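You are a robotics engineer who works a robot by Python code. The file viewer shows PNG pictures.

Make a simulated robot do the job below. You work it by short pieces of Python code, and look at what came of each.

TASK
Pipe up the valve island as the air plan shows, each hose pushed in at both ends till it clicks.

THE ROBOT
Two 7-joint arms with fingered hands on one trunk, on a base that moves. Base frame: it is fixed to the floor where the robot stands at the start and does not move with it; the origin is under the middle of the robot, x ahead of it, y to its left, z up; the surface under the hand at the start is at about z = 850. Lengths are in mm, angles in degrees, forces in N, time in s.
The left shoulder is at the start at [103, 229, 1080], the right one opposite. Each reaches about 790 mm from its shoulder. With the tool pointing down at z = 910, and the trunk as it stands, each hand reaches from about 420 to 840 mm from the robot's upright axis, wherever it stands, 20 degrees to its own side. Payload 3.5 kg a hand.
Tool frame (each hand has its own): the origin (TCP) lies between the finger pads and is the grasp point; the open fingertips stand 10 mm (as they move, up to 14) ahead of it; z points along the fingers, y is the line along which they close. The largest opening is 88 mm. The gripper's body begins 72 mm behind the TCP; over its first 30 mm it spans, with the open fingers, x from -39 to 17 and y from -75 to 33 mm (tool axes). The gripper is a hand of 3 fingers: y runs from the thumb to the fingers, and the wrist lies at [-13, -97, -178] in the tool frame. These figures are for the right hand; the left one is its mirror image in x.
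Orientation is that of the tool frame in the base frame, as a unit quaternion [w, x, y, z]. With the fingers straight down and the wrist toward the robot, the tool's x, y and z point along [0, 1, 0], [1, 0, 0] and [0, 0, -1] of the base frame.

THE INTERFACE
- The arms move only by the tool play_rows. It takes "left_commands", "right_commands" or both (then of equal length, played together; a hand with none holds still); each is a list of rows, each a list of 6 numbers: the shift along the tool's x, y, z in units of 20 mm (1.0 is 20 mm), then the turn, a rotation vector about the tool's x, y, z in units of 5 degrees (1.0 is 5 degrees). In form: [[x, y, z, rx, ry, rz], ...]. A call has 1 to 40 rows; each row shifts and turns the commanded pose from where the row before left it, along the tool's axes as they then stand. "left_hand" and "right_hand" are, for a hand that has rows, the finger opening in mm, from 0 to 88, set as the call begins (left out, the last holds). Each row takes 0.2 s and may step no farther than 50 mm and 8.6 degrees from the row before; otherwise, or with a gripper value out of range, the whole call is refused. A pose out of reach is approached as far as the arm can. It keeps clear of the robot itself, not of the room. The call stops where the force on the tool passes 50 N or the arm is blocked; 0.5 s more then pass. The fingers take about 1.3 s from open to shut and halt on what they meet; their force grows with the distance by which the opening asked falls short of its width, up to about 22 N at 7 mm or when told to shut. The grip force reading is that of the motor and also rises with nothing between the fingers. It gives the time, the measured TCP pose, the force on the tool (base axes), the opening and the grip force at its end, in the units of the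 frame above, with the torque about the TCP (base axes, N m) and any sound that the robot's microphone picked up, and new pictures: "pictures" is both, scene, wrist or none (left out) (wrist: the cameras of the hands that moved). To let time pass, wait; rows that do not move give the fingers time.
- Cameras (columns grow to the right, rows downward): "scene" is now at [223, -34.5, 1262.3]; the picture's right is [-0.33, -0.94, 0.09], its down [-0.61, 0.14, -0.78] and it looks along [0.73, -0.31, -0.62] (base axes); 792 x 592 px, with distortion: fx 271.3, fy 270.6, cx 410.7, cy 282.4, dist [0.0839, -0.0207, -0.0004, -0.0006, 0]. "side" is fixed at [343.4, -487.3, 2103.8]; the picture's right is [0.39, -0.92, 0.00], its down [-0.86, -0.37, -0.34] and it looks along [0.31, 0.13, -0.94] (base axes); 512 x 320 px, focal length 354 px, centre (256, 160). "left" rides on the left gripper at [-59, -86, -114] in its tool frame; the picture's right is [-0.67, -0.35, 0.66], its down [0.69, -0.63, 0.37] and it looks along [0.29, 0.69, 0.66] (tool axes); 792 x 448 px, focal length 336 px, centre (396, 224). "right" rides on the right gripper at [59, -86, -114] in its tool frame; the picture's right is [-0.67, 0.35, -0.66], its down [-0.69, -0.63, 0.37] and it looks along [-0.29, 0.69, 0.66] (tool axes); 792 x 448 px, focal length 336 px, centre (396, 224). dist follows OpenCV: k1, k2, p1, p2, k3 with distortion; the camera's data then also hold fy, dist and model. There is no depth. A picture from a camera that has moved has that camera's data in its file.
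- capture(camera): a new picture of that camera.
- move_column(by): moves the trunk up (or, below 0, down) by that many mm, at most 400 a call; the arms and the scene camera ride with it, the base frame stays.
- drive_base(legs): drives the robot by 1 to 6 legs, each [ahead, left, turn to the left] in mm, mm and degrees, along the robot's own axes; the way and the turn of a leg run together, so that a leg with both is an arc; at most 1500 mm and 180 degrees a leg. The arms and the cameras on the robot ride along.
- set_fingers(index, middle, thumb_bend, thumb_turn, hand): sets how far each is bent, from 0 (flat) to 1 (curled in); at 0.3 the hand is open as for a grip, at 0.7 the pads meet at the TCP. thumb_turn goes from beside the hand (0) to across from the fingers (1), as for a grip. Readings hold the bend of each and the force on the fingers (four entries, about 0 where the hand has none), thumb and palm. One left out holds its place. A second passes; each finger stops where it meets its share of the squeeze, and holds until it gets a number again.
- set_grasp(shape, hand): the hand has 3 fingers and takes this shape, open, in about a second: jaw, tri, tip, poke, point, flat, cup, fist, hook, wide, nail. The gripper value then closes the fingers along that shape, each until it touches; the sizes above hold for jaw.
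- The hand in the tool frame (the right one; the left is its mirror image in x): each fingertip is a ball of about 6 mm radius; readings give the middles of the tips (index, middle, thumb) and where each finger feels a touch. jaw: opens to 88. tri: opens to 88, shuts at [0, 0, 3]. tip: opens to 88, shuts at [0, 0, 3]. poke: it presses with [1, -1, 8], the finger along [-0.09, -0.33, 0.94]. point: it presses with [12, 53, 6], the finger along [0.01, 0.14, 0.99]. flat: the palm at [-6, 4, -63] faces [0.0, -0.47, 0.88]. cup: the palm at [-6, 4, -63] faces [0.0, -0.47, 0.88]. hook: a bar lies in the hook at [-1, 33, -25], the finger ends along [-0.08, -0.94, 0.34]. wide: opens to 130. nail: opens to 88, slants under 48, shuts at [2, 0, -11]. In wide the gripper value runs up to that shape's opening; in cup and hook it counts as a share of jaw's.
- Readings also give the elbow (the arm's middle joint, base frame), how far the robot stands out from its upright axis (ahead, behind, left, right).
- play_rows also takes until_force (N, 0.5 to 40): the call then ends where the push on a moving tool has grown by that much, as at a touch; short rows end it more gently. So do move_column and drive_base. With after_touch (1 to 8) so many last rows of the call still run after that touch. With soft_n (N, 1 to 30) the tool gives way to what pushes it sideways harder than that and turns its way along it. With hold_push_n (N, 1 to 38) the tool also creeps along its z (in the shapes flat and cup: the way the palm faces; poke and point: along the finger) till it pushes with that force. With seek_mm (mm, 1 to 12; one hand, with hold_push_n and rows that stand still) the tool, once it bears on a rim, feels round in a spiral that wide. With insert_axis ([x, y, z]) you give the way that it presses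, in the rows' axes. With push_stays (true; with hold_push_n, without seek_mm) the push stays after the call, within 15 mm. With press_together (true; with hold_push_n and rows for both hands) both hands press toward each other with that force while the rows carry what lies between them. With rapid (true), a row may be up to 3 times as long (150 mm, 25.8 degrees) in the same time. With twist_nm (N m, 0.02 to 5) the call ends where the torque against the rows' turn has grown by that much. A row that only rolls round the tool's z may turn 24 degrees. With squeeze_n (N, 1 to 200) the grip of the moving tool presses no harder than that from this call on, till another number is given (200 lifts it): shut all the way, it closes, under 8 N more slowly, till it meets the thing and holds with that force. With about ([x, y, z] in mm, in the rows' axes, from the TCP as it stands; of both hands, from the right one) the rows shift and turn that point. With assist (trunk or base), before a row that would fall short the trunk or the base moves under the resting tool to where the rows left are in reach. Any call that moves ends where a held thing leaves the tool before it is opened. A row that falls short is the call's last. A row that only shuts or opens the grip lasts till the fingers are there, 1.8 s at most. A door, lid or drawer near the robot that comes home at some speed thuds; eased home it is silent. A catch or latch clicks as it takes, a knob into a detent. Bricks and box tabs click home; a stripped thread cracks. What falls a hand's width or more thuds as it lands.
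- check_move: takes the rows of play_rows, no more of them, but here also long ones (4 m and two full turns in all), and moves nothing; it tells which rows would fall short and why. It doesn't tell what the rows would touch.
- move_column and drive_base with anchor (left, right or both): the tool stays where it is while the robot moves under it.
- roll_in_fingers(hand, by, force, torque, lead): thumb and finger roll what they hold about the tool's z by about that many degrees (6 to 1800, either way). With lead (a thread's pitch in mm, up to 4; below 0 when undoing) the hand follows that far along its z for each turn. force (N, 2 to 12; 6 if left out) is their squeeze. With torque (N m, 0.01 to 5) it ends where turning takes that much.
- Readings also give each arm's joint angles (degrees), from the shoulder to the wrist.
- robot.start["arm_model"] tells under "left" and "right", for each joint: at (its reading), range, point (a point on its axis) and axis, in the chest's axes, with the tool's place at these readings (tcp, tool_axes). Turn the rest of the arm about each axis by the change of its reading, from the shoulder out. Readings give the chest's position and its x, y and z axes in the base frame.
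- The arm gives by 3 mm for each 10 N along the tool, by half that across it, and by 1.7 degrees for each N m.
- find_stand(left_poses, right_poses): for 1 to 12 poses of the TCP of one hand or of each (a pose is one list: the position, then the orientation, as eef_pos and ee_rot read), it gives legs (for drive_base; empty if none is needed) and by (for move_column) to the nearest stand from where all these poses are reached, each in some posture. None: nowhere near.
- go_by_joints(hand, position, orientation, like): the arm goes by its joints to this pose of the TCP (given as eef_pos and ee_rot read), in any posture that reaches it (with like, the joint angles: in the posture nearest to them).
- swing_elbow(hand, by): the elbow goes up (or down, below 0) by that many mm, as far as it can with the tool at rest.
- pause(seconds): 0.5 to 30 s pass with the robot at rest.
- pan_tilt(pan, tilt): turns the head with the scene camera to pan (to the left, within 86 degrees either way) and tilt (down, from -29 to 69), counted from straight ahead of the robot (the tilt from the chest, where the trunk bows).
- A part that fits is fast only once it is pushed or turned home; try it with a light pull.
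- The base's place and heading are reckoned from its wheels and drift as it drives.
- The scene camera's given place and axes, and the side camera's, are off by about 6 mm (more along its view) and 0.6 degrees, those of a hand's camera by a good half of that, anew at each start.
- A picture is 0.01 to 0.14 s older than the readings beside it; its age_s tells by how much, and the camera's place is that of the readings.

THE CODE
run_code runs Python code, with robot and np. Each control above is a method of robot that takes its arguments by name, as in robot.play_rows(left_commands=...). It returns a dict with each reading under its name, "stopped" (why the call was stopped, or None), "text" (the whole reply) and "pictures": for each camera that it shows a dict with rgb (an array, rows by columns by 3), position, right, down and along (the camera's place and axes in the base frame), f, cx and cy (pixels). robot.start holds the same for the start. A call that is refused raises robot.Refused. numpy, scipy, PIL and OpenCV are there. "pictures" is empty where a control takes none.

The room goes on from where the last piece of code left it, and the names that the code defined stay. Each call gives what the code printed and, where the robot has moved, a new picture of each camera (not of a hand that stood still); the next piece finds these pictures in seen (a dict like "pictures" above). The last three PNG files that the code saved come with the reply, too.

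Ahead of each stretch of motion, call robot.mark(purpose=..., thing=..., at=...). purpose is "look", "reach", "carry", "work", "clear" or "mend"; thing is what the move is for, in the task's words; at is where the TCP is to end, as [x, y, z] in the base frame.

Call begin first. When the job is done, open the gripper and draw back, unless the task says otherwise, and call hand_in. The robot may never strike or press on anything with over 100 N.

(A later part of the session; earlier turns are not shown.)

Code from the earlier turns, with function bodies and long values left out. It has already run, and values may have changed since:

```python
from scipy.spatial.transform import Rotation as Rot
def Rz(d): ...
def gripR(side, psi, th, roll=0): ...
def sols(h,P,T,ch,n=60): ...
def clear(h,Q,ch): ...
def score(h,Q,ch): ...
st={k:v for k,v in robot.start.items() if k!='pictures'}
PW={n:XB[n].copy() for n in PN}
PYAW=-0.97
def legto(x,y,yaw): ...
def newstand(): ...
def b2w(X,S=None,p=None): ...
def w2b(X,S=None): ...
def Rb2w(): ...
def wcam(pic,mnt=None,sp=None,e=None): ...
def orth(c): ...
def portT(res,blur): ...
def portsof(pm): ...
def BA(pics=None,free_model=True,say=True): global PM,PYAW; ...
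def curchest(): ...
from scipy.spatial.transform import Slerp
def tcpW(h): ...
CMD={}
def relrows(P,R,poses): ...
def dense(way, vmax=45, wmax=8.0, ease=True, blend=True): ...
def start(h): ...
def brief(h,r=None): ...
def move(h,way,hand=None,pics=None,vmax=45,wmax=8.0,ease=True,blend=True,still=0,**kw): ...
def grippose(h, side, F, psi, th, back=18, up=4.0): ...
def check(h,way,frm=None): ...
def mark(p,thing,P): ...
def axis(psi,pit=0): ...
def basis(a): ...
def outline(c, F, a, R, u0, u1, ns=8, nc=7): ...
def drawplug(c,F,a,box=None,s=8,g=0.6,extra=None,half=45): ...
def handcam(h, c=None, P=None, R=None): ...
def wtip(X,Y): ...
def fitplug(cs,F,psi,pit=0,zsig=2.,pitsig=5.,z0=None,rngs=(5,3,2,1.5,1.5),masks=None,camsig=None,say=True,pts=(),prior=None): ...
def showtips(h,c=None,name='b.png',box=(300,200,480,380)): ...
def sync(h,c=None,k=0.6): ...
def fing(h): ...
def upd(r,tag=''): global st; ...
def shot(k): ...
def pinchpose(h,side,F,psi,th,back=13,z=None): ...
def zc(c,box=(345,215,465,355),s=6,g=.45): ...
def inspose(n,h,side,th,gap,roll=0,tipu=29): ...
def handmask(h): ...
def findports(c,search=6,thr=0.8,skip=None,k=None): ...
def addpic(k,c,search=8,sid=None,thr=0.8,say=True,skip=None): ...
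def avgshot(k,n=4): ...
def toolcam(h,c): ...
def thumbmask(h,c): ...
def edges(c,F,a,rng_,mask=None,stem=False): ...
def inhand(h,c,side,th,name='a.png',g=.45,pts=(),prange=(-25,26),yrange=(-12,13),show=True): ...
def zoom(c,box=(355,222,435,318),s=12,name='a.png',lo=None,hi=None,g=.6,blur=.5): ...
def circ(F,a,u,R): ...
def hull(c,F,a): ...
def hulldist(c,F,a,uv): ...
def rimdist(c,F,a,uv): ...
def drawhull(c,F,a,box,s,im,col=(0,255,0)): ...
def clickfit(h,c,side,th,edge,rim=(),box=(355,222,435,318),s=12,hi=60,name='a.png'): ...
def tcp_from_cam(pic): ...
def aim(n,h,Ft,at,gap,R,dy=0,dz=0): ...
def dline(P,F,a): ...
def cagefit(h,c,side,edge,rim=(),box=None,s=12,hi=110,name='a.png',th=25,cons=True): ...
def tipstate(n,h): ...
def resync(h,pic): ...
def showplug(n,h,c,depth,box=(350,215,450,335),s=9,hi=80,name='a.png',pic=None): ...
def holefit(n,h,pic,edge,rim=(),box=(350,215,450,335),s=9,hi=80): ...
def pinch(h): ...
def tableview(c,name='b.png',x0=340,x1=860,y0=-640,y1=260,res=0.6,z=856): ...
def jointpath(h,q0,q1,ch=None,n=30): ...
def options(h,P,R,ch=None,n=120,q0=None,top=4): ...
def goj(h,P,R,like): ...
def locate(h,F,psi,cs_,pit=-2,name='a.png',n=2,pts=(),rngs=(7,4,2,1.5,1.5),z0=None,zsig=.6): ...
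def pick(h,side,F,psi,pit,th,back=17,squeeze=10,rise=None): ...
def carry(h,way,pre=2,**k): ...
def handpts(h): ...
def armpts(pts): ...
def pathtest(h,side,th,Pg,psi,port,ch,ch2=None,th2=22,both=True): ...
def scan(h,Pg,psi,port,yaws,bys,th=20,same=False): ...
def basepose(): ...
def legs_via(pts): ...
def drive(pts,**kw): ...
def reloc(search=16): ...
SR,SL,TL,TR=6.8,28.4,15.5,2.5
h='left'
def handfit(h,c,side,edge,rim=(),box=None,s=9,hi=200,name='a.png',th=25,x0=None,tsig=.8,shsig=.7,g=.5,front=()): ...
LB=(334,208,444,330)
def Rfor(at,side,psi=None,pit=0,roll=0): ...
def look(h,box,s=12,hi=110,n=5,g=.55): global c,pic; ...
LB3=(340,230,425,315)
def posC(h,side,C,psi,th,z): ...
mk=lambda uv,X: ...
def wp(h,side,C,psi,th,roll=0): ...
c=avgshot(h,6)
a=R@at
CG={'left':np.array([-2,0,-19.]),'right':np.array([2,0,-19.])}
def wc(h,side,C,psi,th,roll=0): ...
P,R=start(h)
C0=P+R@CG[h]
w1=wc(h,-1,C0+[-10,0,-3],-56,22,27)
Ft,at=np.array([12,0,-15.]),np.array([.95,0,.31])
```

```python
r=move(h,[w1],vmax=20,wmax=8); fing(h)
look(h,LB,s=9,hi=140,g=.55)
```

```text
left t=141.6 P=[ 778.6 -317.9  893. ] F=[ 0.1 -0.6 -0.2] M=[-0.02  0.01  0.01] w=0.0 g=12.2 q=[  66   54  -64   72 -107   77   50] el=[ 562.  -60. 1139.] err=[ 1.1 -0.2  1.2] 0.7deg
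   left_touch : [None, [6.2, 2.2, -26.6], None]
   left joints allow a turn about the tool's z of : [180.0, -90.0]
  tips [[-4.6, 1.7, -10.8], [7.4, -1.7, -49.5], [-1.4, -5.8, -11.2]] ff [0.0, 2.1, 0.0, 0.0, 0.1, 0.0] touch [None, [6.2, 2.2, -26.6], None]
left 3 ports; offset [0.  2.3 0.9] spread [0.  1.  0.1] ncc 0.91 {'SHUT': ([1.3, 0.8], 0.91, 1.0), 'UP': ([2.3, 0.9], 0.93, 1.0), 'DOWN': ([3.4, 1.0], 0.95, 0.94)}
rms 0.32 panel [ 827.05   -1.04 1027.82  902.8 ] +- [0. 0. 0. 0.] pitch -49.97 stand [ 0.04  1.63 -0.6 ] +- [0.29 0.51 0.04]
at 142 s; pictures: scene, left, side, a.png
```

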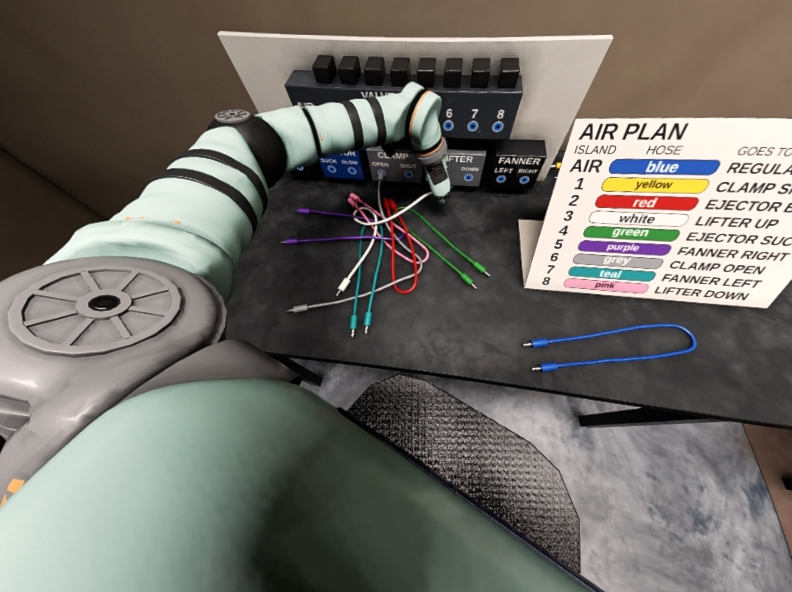

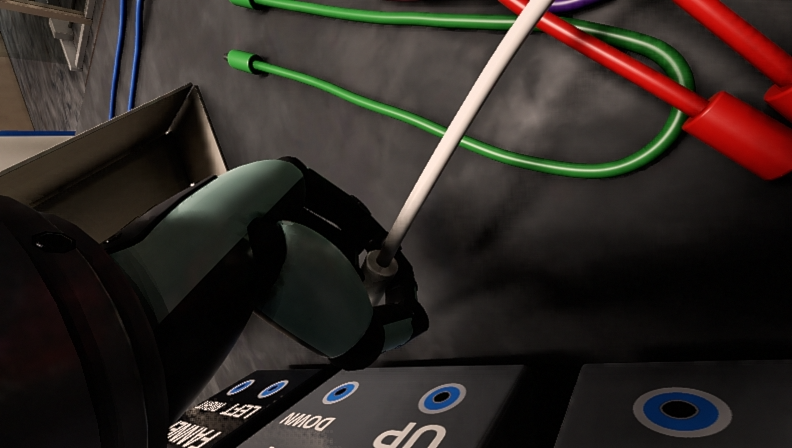

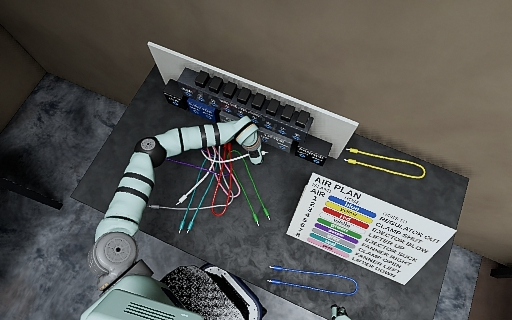

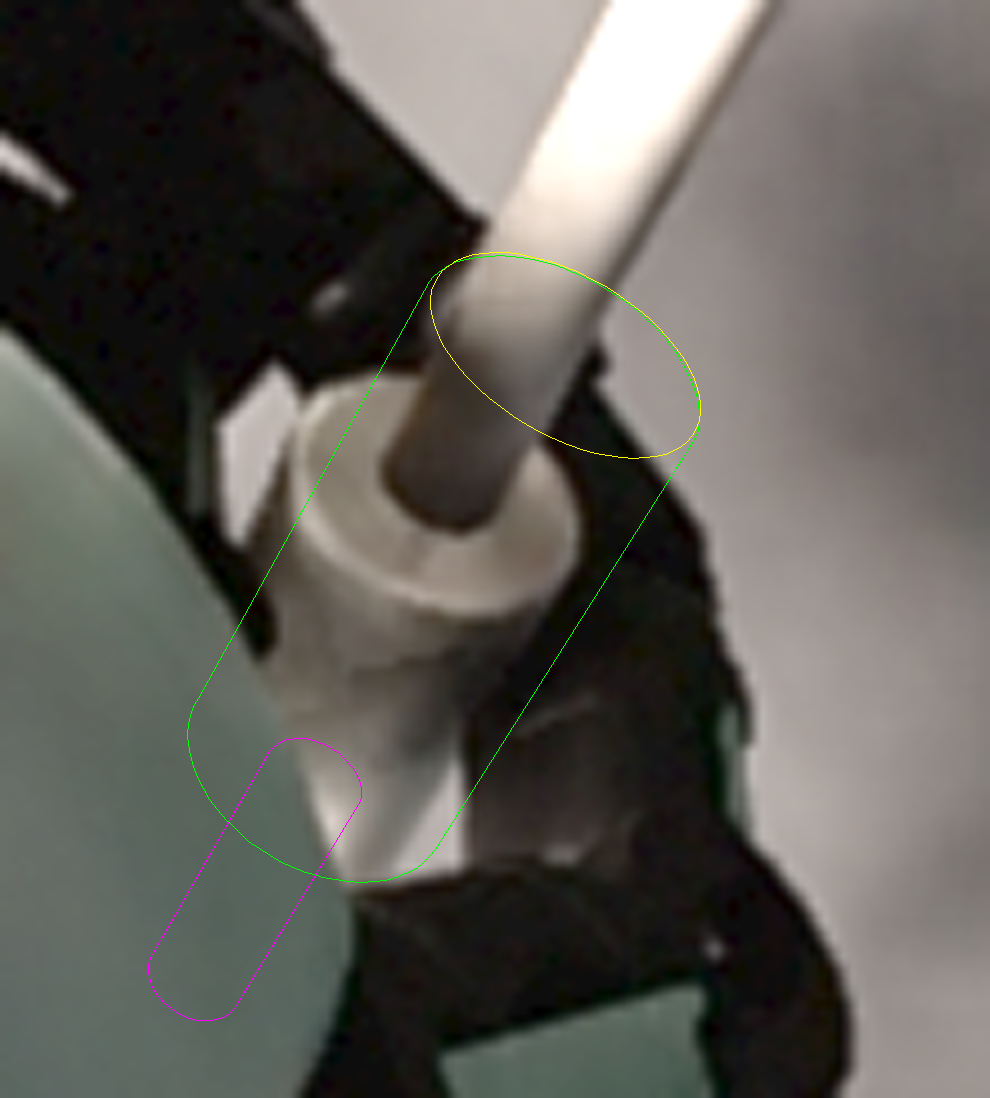

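```python
Ft,at=handfit(h,c,-1,[(250,545),(295,425),(340,382),(400,372),(560,470),(583,530),(555,600),(520,660),(455,770),(400,862)],[(297,440),(300,510),(345,570),(420,605),(490,615),(555,590),(580,520),(335,386)],LB,s=9,hi=140,x0=np.r_[gripR(-1,0,25)@[18,0,-12],0,0,0,0],tsig=1.2,g=.55,name='b.png')
r=upd(robot.set_fingers(middle=0.955,hand=h)); brief(h); fing(h); print(st['left_bend'])
look(h,LB,s=9,hi=140,g=.55)
```

```text
front [ 17.3   1.9 -12.9] +- [0.7 1.1 0.9] yaw -9.0+-1.0 theta 28.0+-1.0 shift [-0.1 -0. ] tip [30.8  4.3 -5.7] +- [0.7 1.3 1.2]
  res [-2.   0.5  0.9  0.3 -1.4  0.5  0.1  0.1 -0.1 -0.4 -0.2  0.4  0.4 -0.8  0.1  0.9 -0.1  0.5 -0.2 -0.1  0.8] touch along [16.0]
left t=142.9 P=[ 777.3 -317.8  894. ] F=[-0.5 -0.5  0.3] M=[0.01 0.02 0.01] w=0.0 g=3.9 q=[  66   54  -64   72 -107   76   50] el=[ 562.  -57. 1138.] err=[-0.8  0.3  1.4] 0.5deg
  tips [[-3.7, 1.5, -9.7], [6.8, -4.1, -46.3], [-1.4, -5.8, -11.2]] ff [0.0, 8.2, 0.0, 0.1, 0.0, 0.0] touch [None, [5.0, 2.6, -25.4], None]
[0.76, 0.98, 0.55, 1.0]
left 3 ports; offset [-0.  -0.2 -0.8] spread [0.  0.9 0.1] ncc 0.85 {'SHUT': ([0.7, -0.8], 0.85, 1.0), 'UP': ([-0.2, -0.9], 0.88, 1.0), 'DOWN': ([-1.0, -0.8], 0.9, 0.92)}
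rms 0.31 panel [ 827.05   -1.04 1027.82  902.8 ] +- [0. 0. 0. 0.] pitch -49.97 stand [ 0.1   1.57 -0.6 ] +- [0.27 0.49 0.04]
at 143 s; pictures: scene, side, b.png, a.png
```

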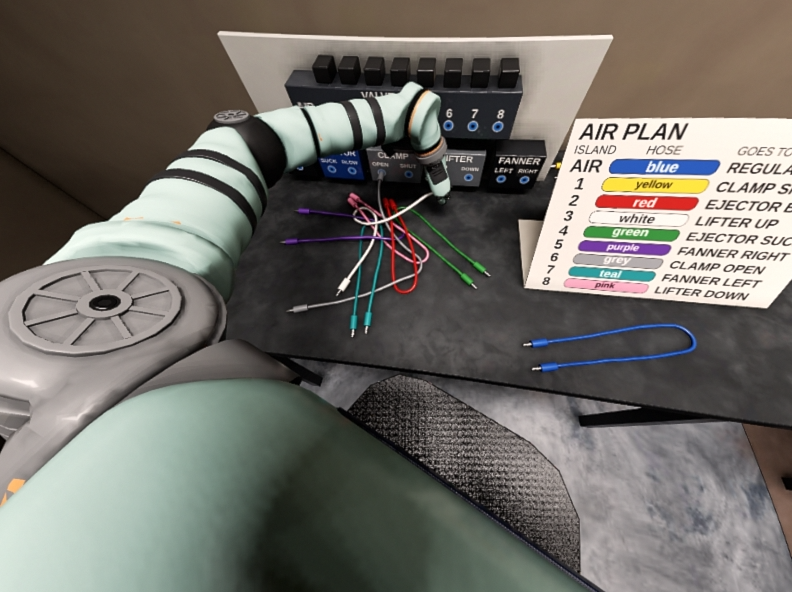

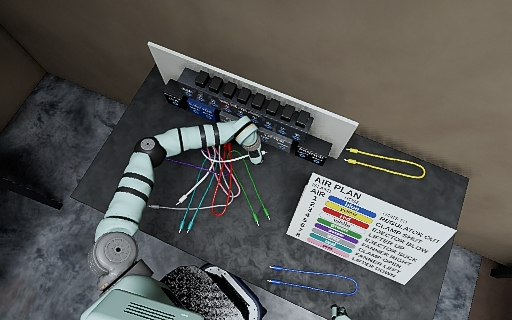

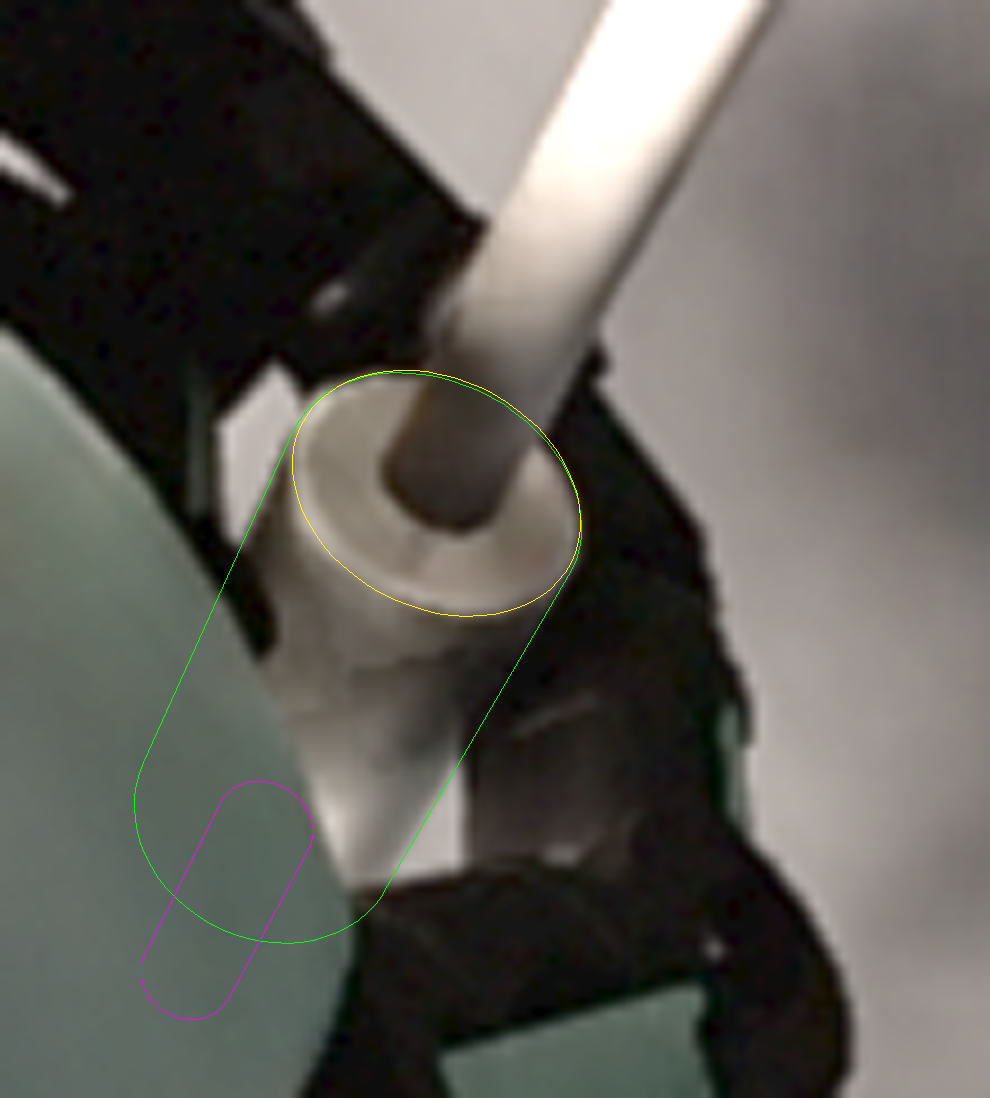

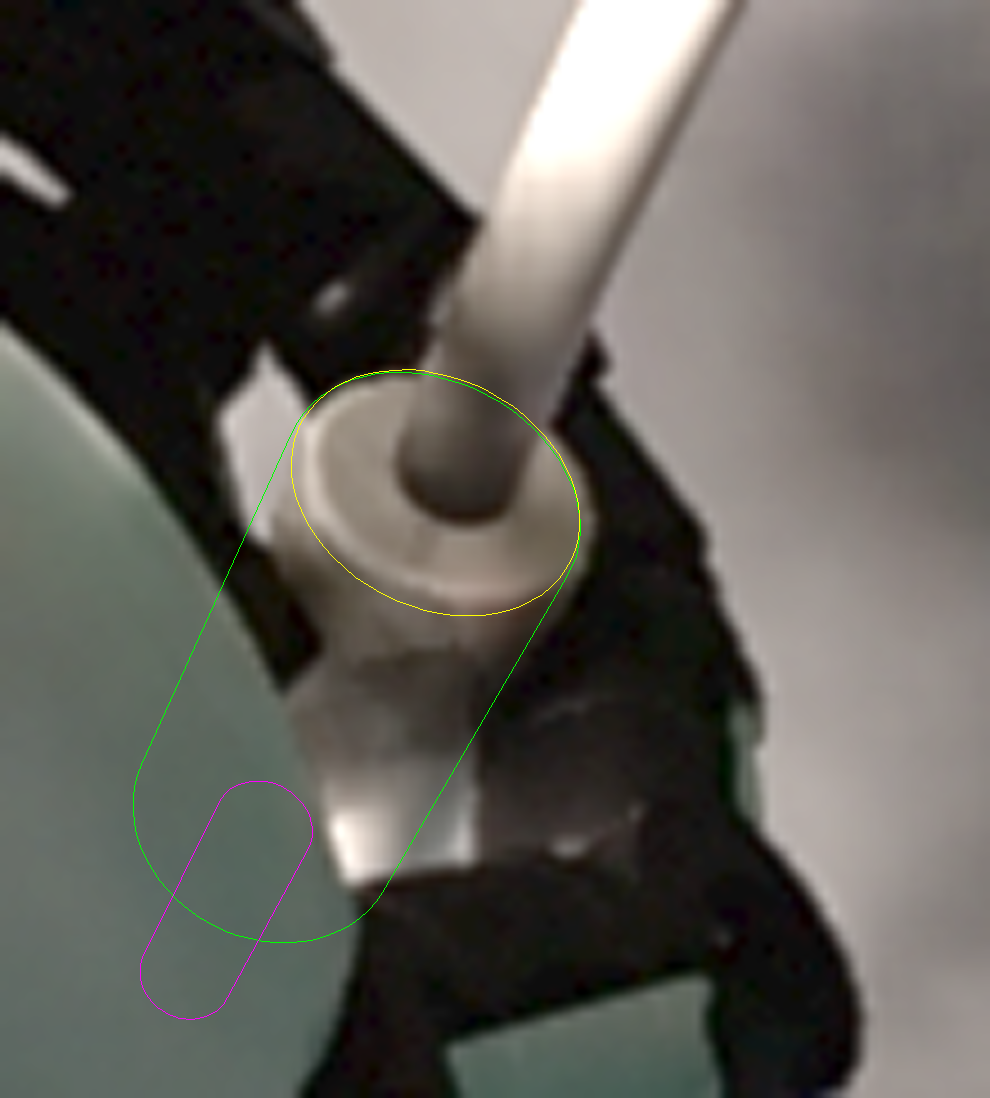

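```python
Ft,at=np.array([17,1.5,-10.]),np.array([.83,.13,.54]); at/=np.linalg.norm(at)
Ri=Rfor(at,-1,psi=PYAW+8,roll=27); Pi,_=aim('UP',h,Ft,at,13,Ri,dy=4)
print(check(h,[(Pi,Ri)]))
mark('carry','white hose',Pi)
for i in range(3):
    r=move(h,[(Pi,Ri)],vmax=20,wmax=8.3,ease=(i==0)); fing(h)
    if not r['stopped']: break
look(h,LB,s=9,hi=140,g=.55)
```

```text
('every row is in reach', 9)
left t=145.6 P=[ 785.2 -305.2  886.6] F=[-0.3  0.5  0.1] M=[-0.01 -0.07 -0.06] w=0.0 g=11.2 q=[  61   51  -62   86 -157   77  140] el=[ 555.  -60. 1111.] err=[-2.1  0.6 -0.6] 0.2deg
   left_touch : [None, [5.3, 2.3, -24.4], [-1.2, -3.1, -11.6]]
   left joints allow a turn about the tool's z of : [80.0, -10.0]
  tips [[-4.7, 2.4, -10.3], [8.2, -6.0, -43.4], [-1.4, -5.8, -11.2]] ff [0.0, 10.6, 0.1, 0.0, 12.4, 0.0] touch [None, [5.3, 2.3, -24.4], [-1.2, -3.1, -11.6]]
left 2 ports; offset [-0.  -0.1 -0.4] spread [0. 0. 0.] ncc 0.94 {'LEFT': ([-0.1, -0.4], 0.94, 1.0), 'RIGHT': ([-0.2, -0.4], 0.94, 1.0)}
rms 0.31 panel [ 827.05   -1.04 1027.82  902.8 ] +- [0. 0. 0. 0.] pitch -49.97 stand [ 0.11  1.56 -0.6 ] +- [0.27 0.49 0.04]
at 146 s; pictures: scene, left, side, a.png
```

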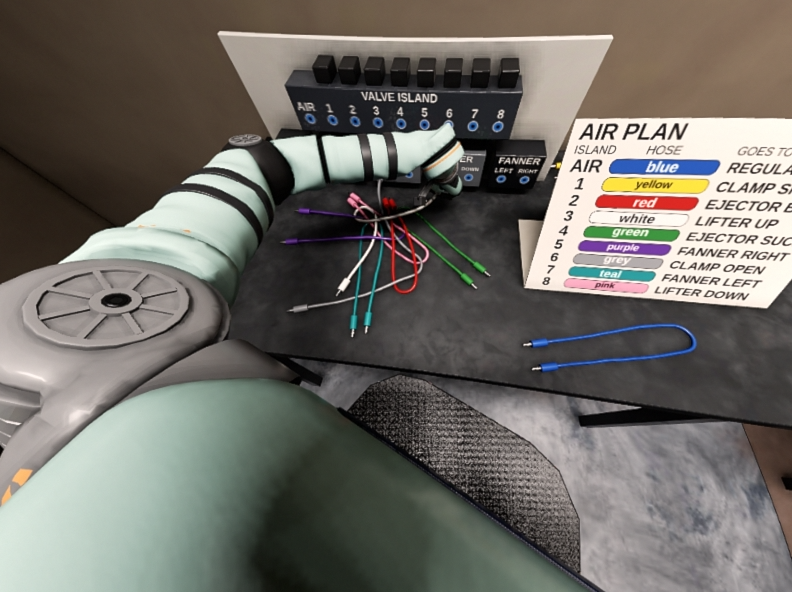

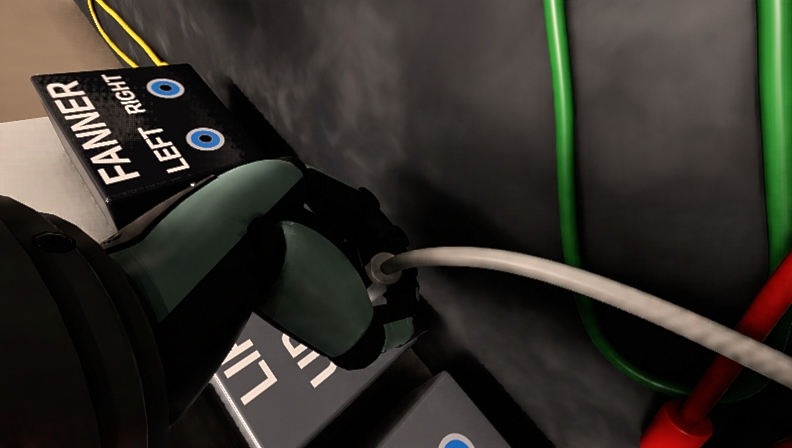

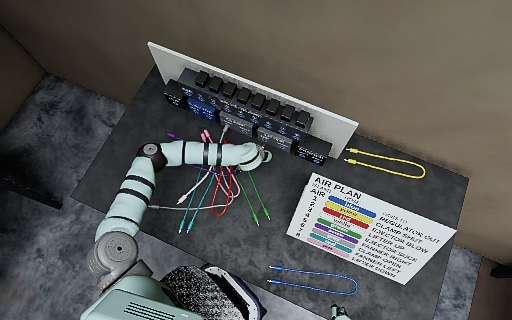

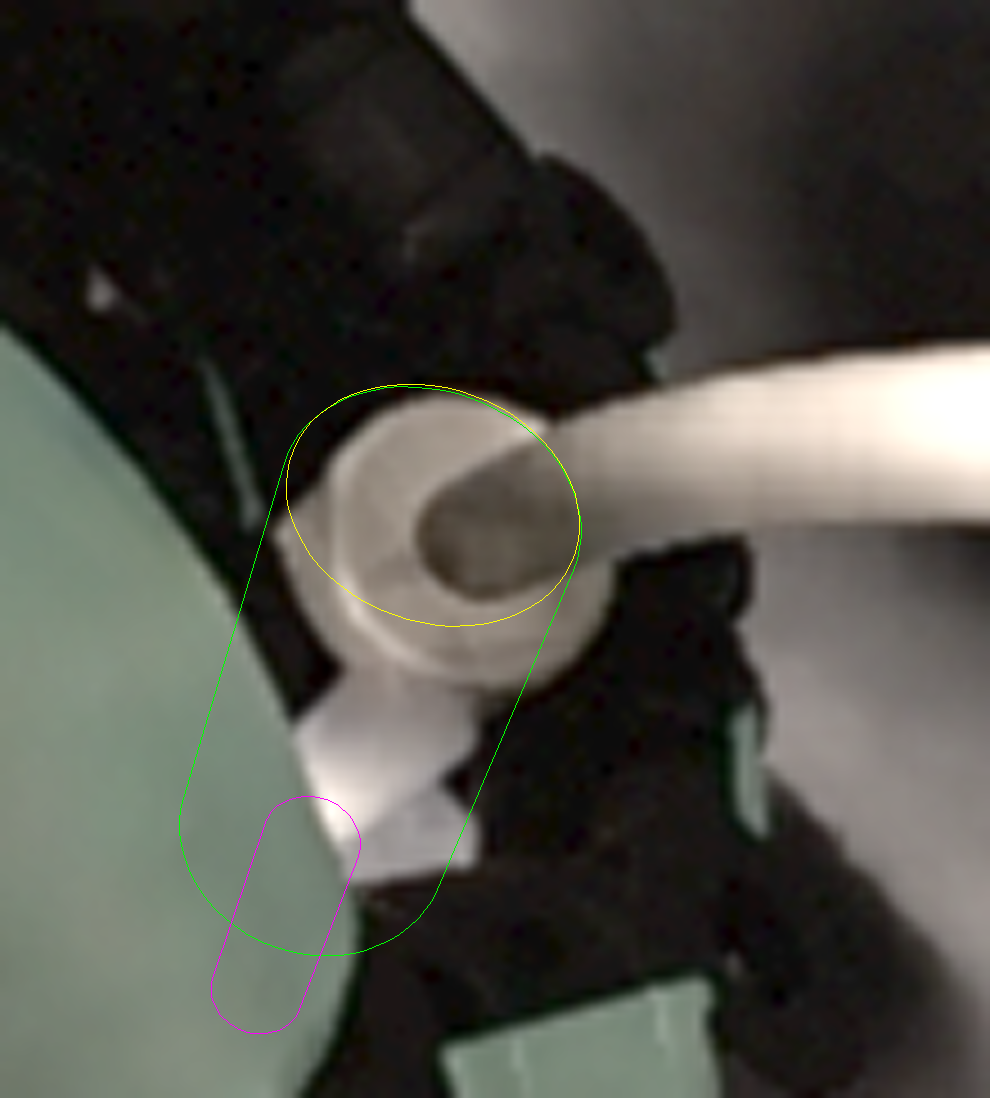

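```python
c=avgshot(h,6)
_=zoom(c,LB3,12,'b.png',hi=110,g=.55,blur=.4)
Ft,at=handfit(h,c,-1,[(278,535),(325,475),(385,415),(450,395),(520,408),(612,580),(585,645),(530,690),(440,780),(360,842)],[(335,490),(335,560),(370,630),(440,680),(510,688),(580,645),(610,580),(385,418),(450,398),(520,410)],LB,s=9,hi=140,x0=np.r_[gripR(-1,0,25)@[18,0,-12],-20,0,0,0],tsig=1.2,g=.55)
P,R=start(h); a=R@at; print('world axis',a, np.degrees(np.arctan2(a[1],a[0])),np.degrees(np.arcsin(a[2]))); tipstate('UP',h)
```

```text
front [ 14.8   7.4 -10.1] +- [0.6 0.6 0.7] yaw -24.6+-0.5 theta 32.1+-1.0 shift [0.1 0.1] tip [26.6 13.8 -2.5] +- [0.6 0.6 0.9]
  res [ 0.4  0.1 -0.3  0.4  1.1 -0.5 -0.1 -1.4  0.5  0.5 -0.6 -0.7 -0.   0.8  1.3 -0.  -0.6 -0.2 -0.3  0.3  0.2  0.1  0.5  1.5] touch along [16.4, 17.3]
world axis [ 0.98 -0.15 -0.13] -8.44932649827173 -7.437461921617774
  tip rel port [-15.6  -4.5  -6.4]
at 146 s; pictures: b.png, a.png
```

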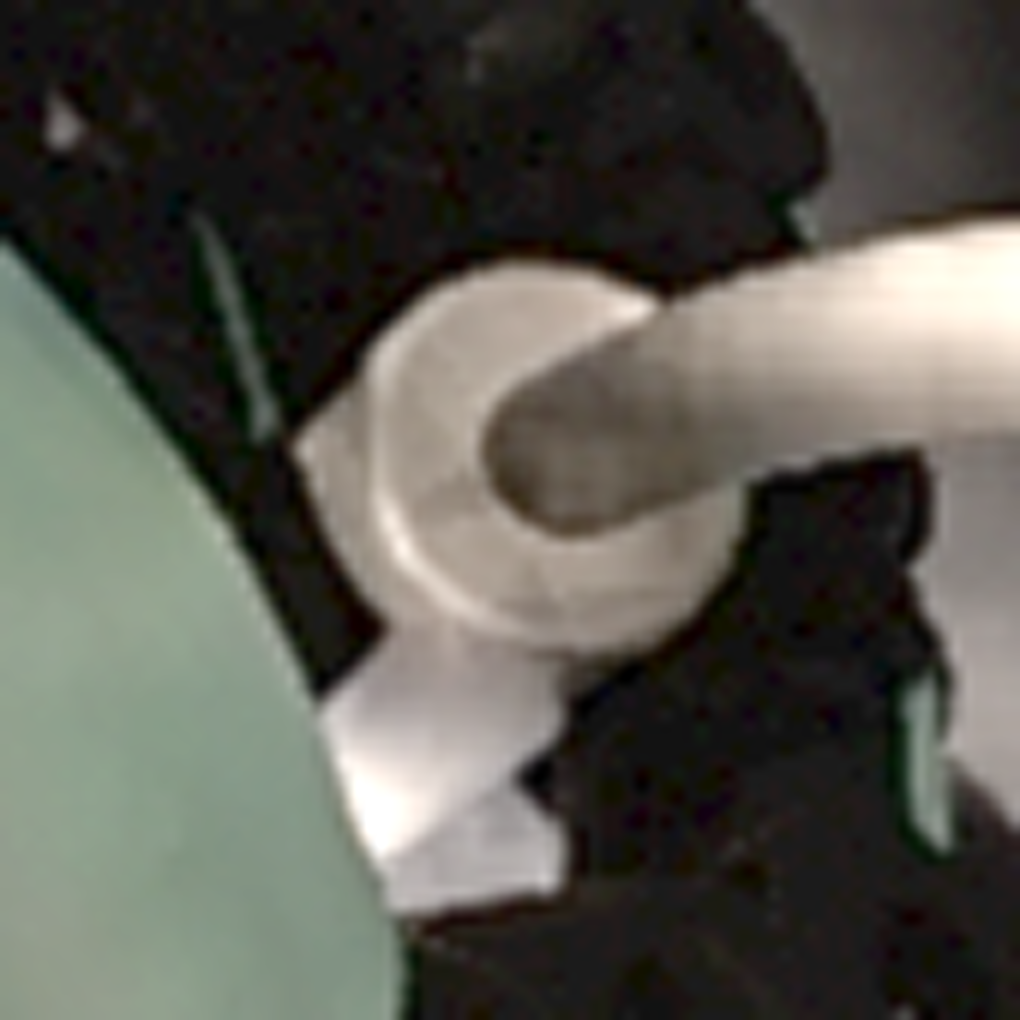

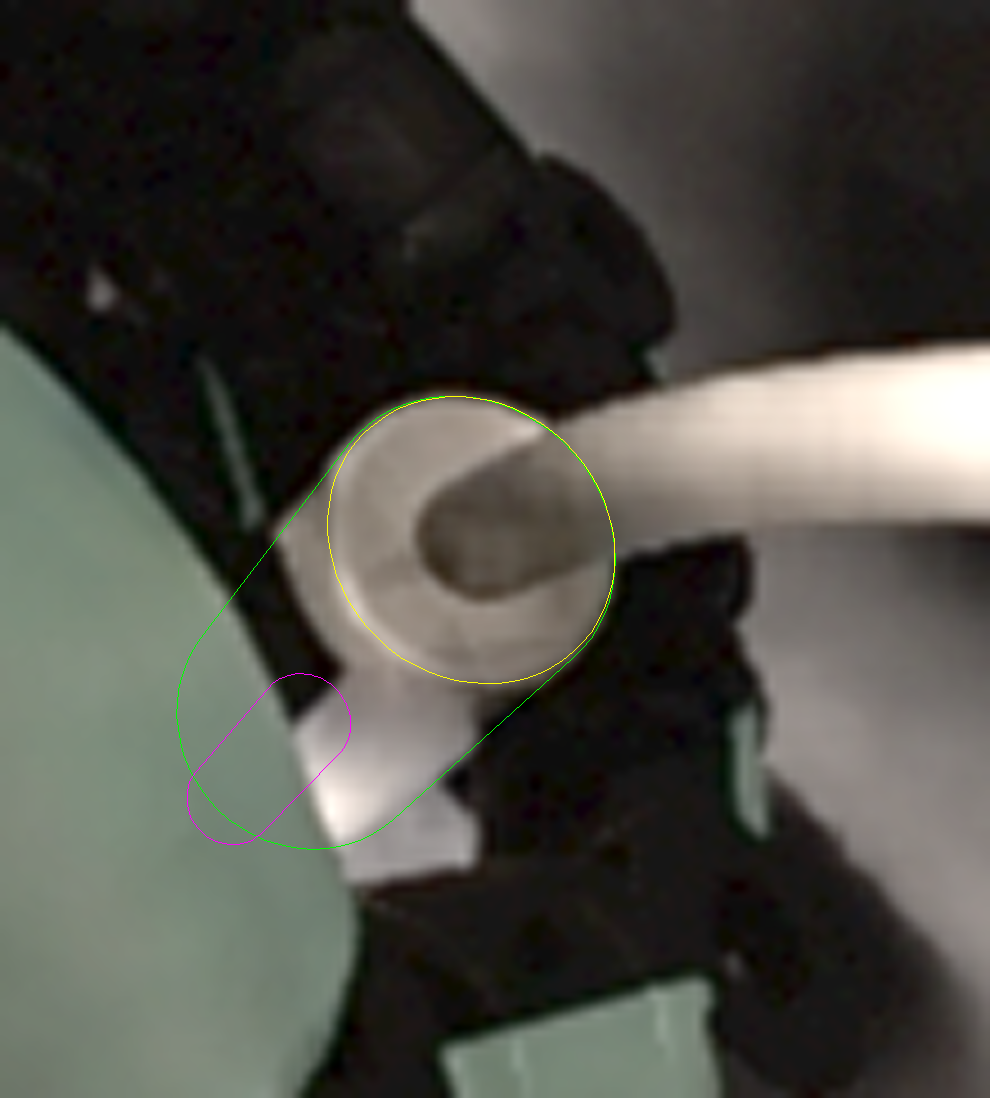

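```python
def rollof(R,at,side):
    R0=Rfor(at,side,psi=np.degrees(np.arctan2((R@at)[1],(R@at)[0])),pit=np.degrees(np.arcsin((R@at)[2]))); return np.degrees(Rot.from_matrix(R@R0.T).as_rotvec()@(R@at))
ro=rollof(R,at,-1); print(ro)
Ri=Rfor(at,-1,psi=PYAW+1,pit=0,roll=ro-6); Pi,_=aim('UP',h,Ft,at,4,Ri,dy=1); Pe,_=aim('UP',h,Ft,at,-17,Ri)
print(check(h,[(Pi,Ri),(Pe,Ri)]),np.degrees(Rot.from_matrix(R.T@Ri).magnitude()))
def move3(h,P2,R2,n=3,**kw):
    P,R=start(h); sl=Slerp([0,1],Rot.from_matrix([R,R2])); u=np.cumsum([.35,.42,.23]) if n==3 else np.arange(1,n+1)/n
    rows=relrows(P,R,[(P+(P2-P)*t,sl(min(t,1)).as_matrix()) for t in u]); r=upd(robot.play_rows(**{h+'_commands':rows},**kw)); CMD[h]=(P2,R2); brief(h,r)
    if r['stopped']: CMD.pop(h)
    return r
r=move3(h,Pi,Ri); fing(h)
look(h,LB,s=9,hi=140,g=.55); tipstate('UP',h)
```

```text
27.207099287590854
('every row is in reach', 3) 12.976150091775047
left t=146.7 P=[ 796.1 -305.3  888.7] F=[ 0.6  0.9 -0.6] M=[ 0.01 -0.01 -0.06] w=0.0 g=11.9 q=[  64   53  -70   89 -164   72  162] el=[ 560.  -57. 1124.] err=[-0.5 -0.3  0.1] 0.5deg
   left_touch : [None, [5.1, 2.0, -24.5], [-1.8, -2.9, -11.8]]
   left joints allow a turn about the tool's z of : [90.0, 0.0]
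  tips [[-6.3, 1.3, -9.0], [7.1, -7.3, -43.2], [-1.4, -5.8, -11.2]] ff [0.0, 10.6, 0.0, 0.0, 12.5, 0.1] touch [None, [5.1, 2.0, -24.5], [-1.8, -2.9, -11.8]]
left 2 ports; offset [ 0.   0.5 -1. ] spread [0. 0. 0.] ncc 0.94 {'LEFT': ([0.5, -1.0], 0.94, 1.0), 'RIGHT': ([0.5, -1.0], 0.94, 1.0)}
rms 0.31 panel [ 827.05   -1.04 1027.82  902.8 ] +- [0. 0. 0. 0.] pitch -49.97 stand [ 0.11  1.54 -0.6 ] +- [0.26 0.48 0.04]
  tip rel port [-4.5  0.5  0.2]
at 147 s; pictures: scene, left, side, a.png
```

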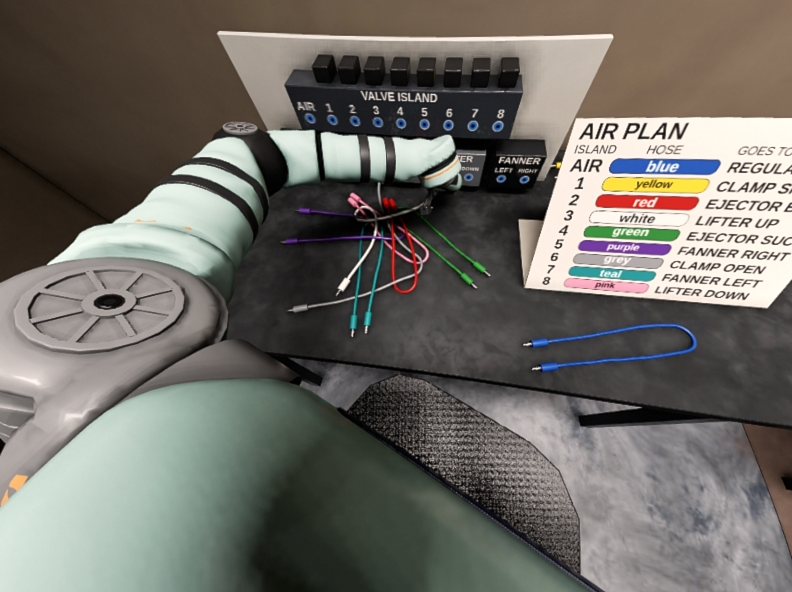

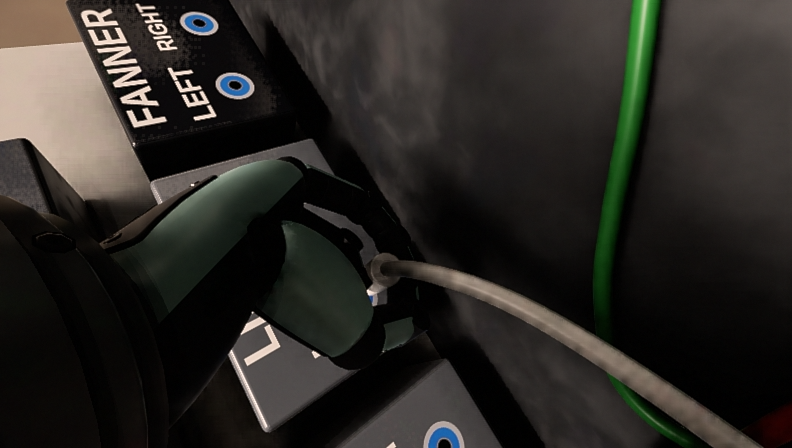

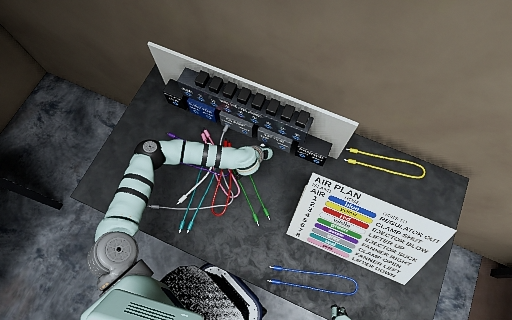

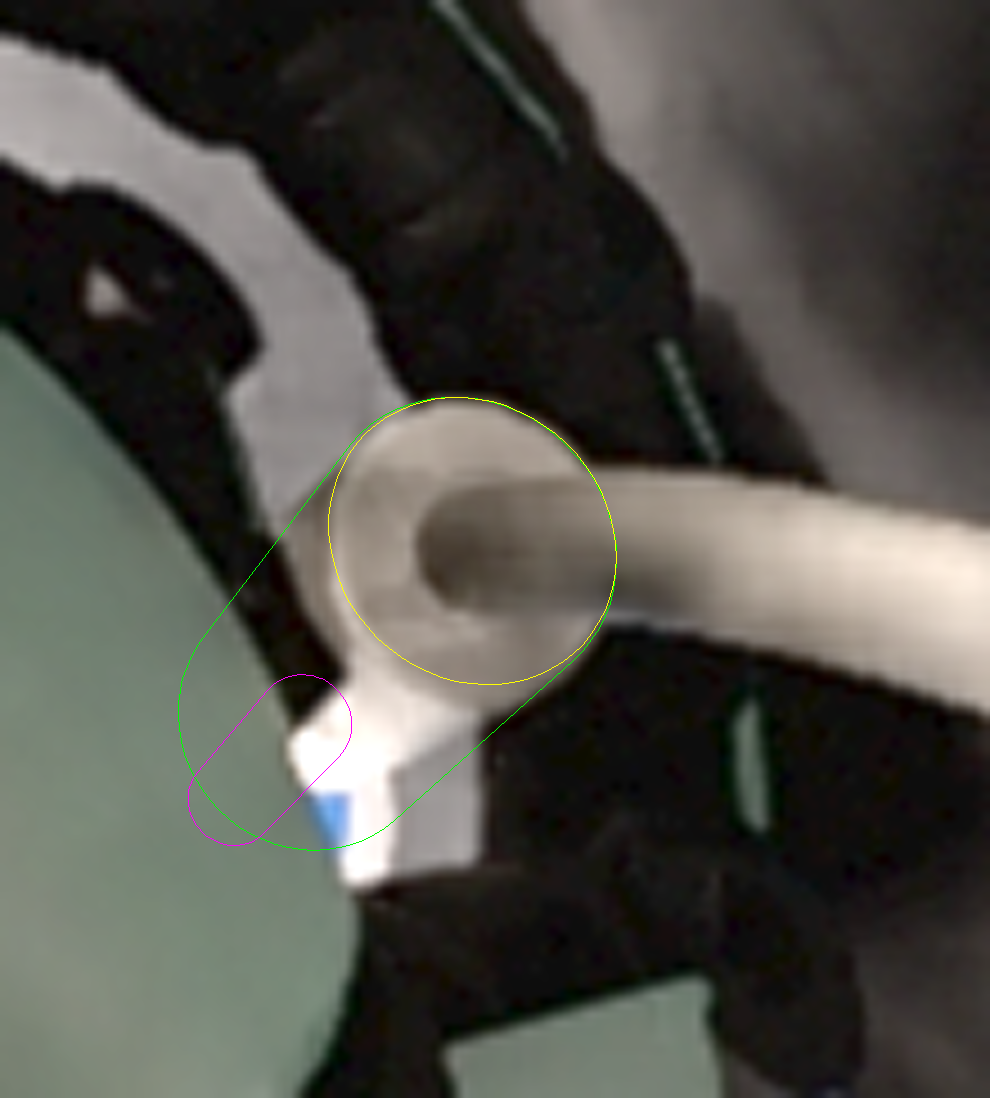

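```python
c=avgshot(h,6)
_=zoom(c,LB3,12,'b.png',hi=200,g=.55,blur=.4)
Ft,at=handfit(h,c,-1,[(275,530),(315,480),(360,432),(410,405),(460,400),(540,425),(600,630),(560,678),(500,712),(440,745),(395,772),(330,796)],[(333,520),(338,600),(375,660),(440,697),(510,700),(570,668),(603,625),(360,440),(410,407),(470,402),(540,427),(580,465)],LB,s=9,hi=140,x0=np.r_[gripR(-1,0,25)@[18,0,-12],-30,0,0,0],tsig=1.2,g=.55)
P,R=start(h); a=R@at; print('world axis',a, np.degrees(np.arctan2(a[1],a[0])),np.degrees(np.arcsin(a[2]))); tipstate('UP',h); print(Rz(-PYAW)@(P+R@(Ft+TL*at)-PW['UP']))
```

```text
front [ 12.7   9.6 -10. ] +- [0.6 0.5 0.5] yaw -31.6+-0.4 theta 34.7+-0.8 shift [0.2 0.1] tip [23.4 17.6 -2.2] +- [0.6 0.5 0.7]
  res [-1.5  0.6  1.3  0.6 -0.2 -0.3  0.   0.  -0.4 -0.7 -0.4  0.2 -1.7 -0.6  0.3  0.5  0.8  0.6  0.7  0.8  0.7 -0.2 -0.5 -0.6  0.2  0.1  0.6  1.5] touch along [16.5, 17.3]
world axis [ 0.99 -0.09 -0.09] -5.3616659324683305 -5.026990738968731
  tip rel port [-5.2 -3.  -3.3]
[-4.7  -2.98 -3.25]
at 147 s; pictures: b.png, a.png
```

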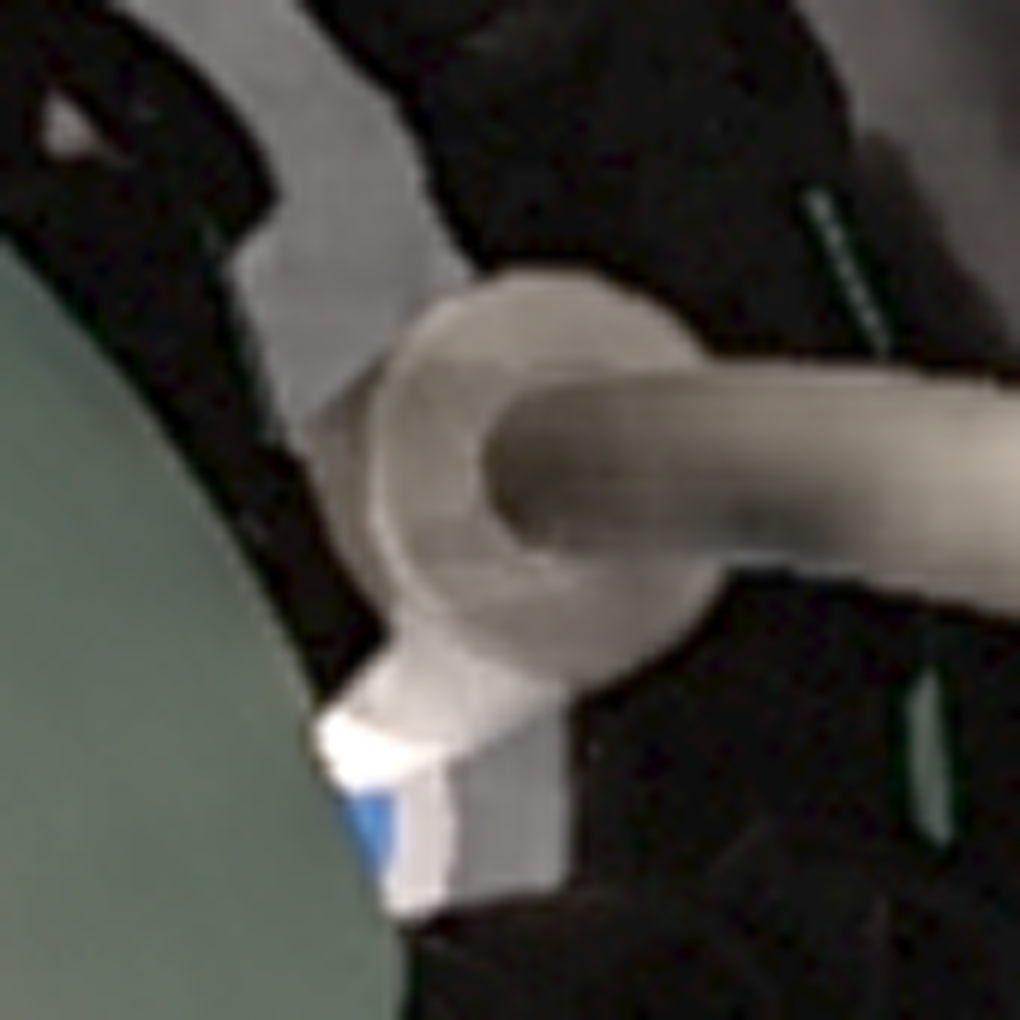

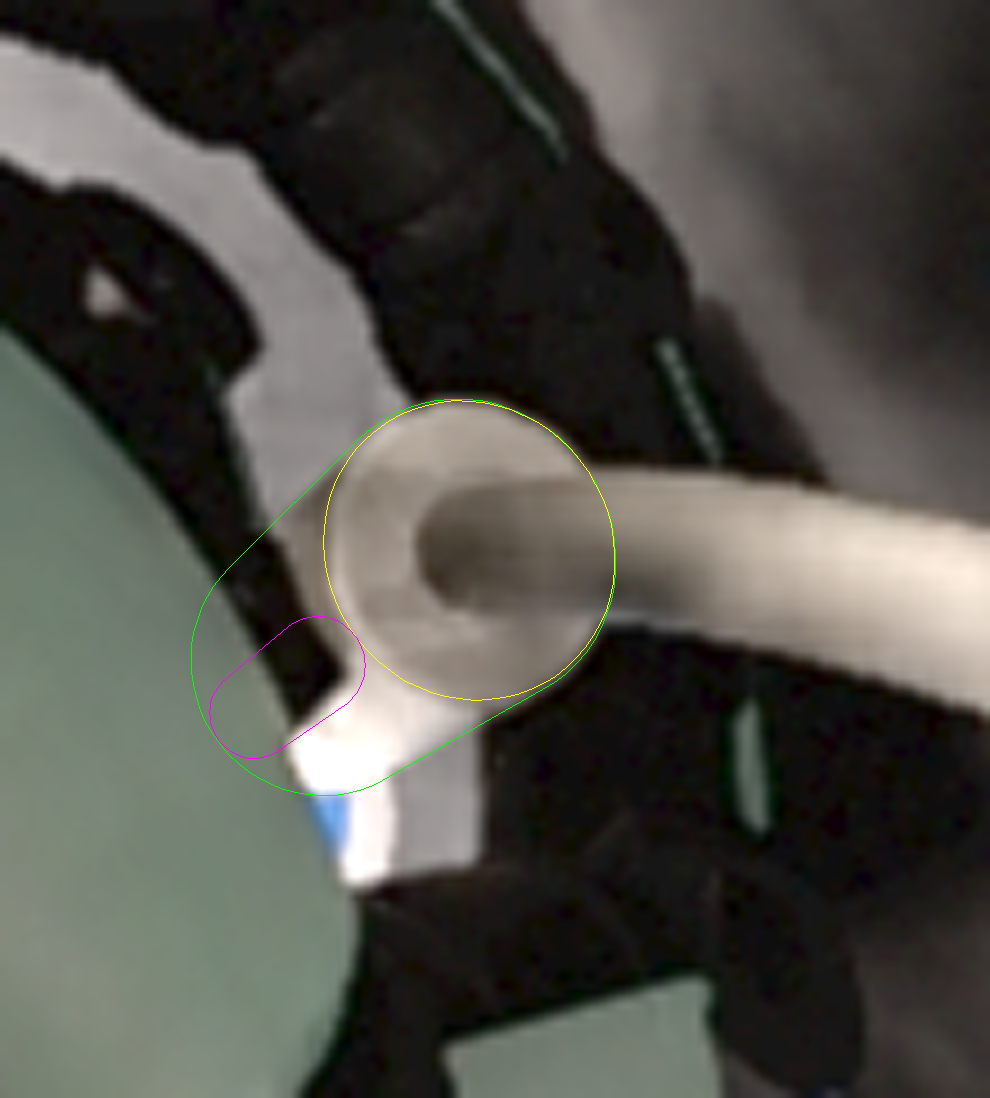

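```python
P,R=start(h); Rp=Rz(PYAW); d=Rp.T@(P+R@(Ft+TL*at)-PW['UP'])
lat=np.array([0,0.5-d[1],0.5-d[2]])
pts=[P+Rp@(lat+[0.8,0,0]),P+Rp@(lat+[3.6,0,0]),P+Rp@(lat+[10,-0.4,-0.4])]
mark('work','white hose',pts[-1]+[10,0,0])
r=upd(robot.play_rows(left_commands=relrows(P,R,[(p,R) for p in pts]),until_force=6)); CMD[h]=(pts[-1],R); brief(h,r); fing(h)
if r['stopped']: CMD.pop(h)
look(h,LB,s=9,hi=140,g=.55); tipstate('UP',h)
```

```text
left t=147.9 P=[ 802.9 -302.8  892.4] F=[-5.2  2.2 -1.2] M=[-0.05 -0.05 -0.07] w=0.0 g=10.8 q=[  64   53  -69   87 -162   71  160] el=[ 561.  -57. 1128.] err=[-3.7 -0.3  0.3] 0.2deg
   left_touch : [None, [4.7, 2.2, -24.1], [-3.0, -2.7, -12.3]]
   left joints allow a turn about the tool's z of : [80.0, 0.0]
  tips [[-6.3, 1.3, -9.0], [7.1, -7.3, -43.2], [-1.4, -5.8, -11.2]] ff [0.0, 9.5, 0.0, 0.0, 11.7, 0.1] touch [None, [4.7, 2.2, -24.1], [-3.0, -2.7, -12.3]]
left 3 ports; offset [0.1 3.4 0.2] spread [0.  2.6 0.3] ncc 0.91 {'SHUT': ([0.8, 0.4], 0.91, 0.66), 'LEFT': ([3.4, 0.2], 0.93, 1.0), 'RIGHT': ([3.9, 0.1], 0.94, 0.75)}
rms 0.31 panel [ 827.05   -1.04 1027.82  902.8 ] +- [0. 0. 0. 0.] pitch -49.97 stand [-0.    1.5  -0.61] +- [0.25 0.47 0.04]
  tip rel port [ 1.4 -0.4  0.4]
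at 148 s; pictures: scene, left, side, a.png
```

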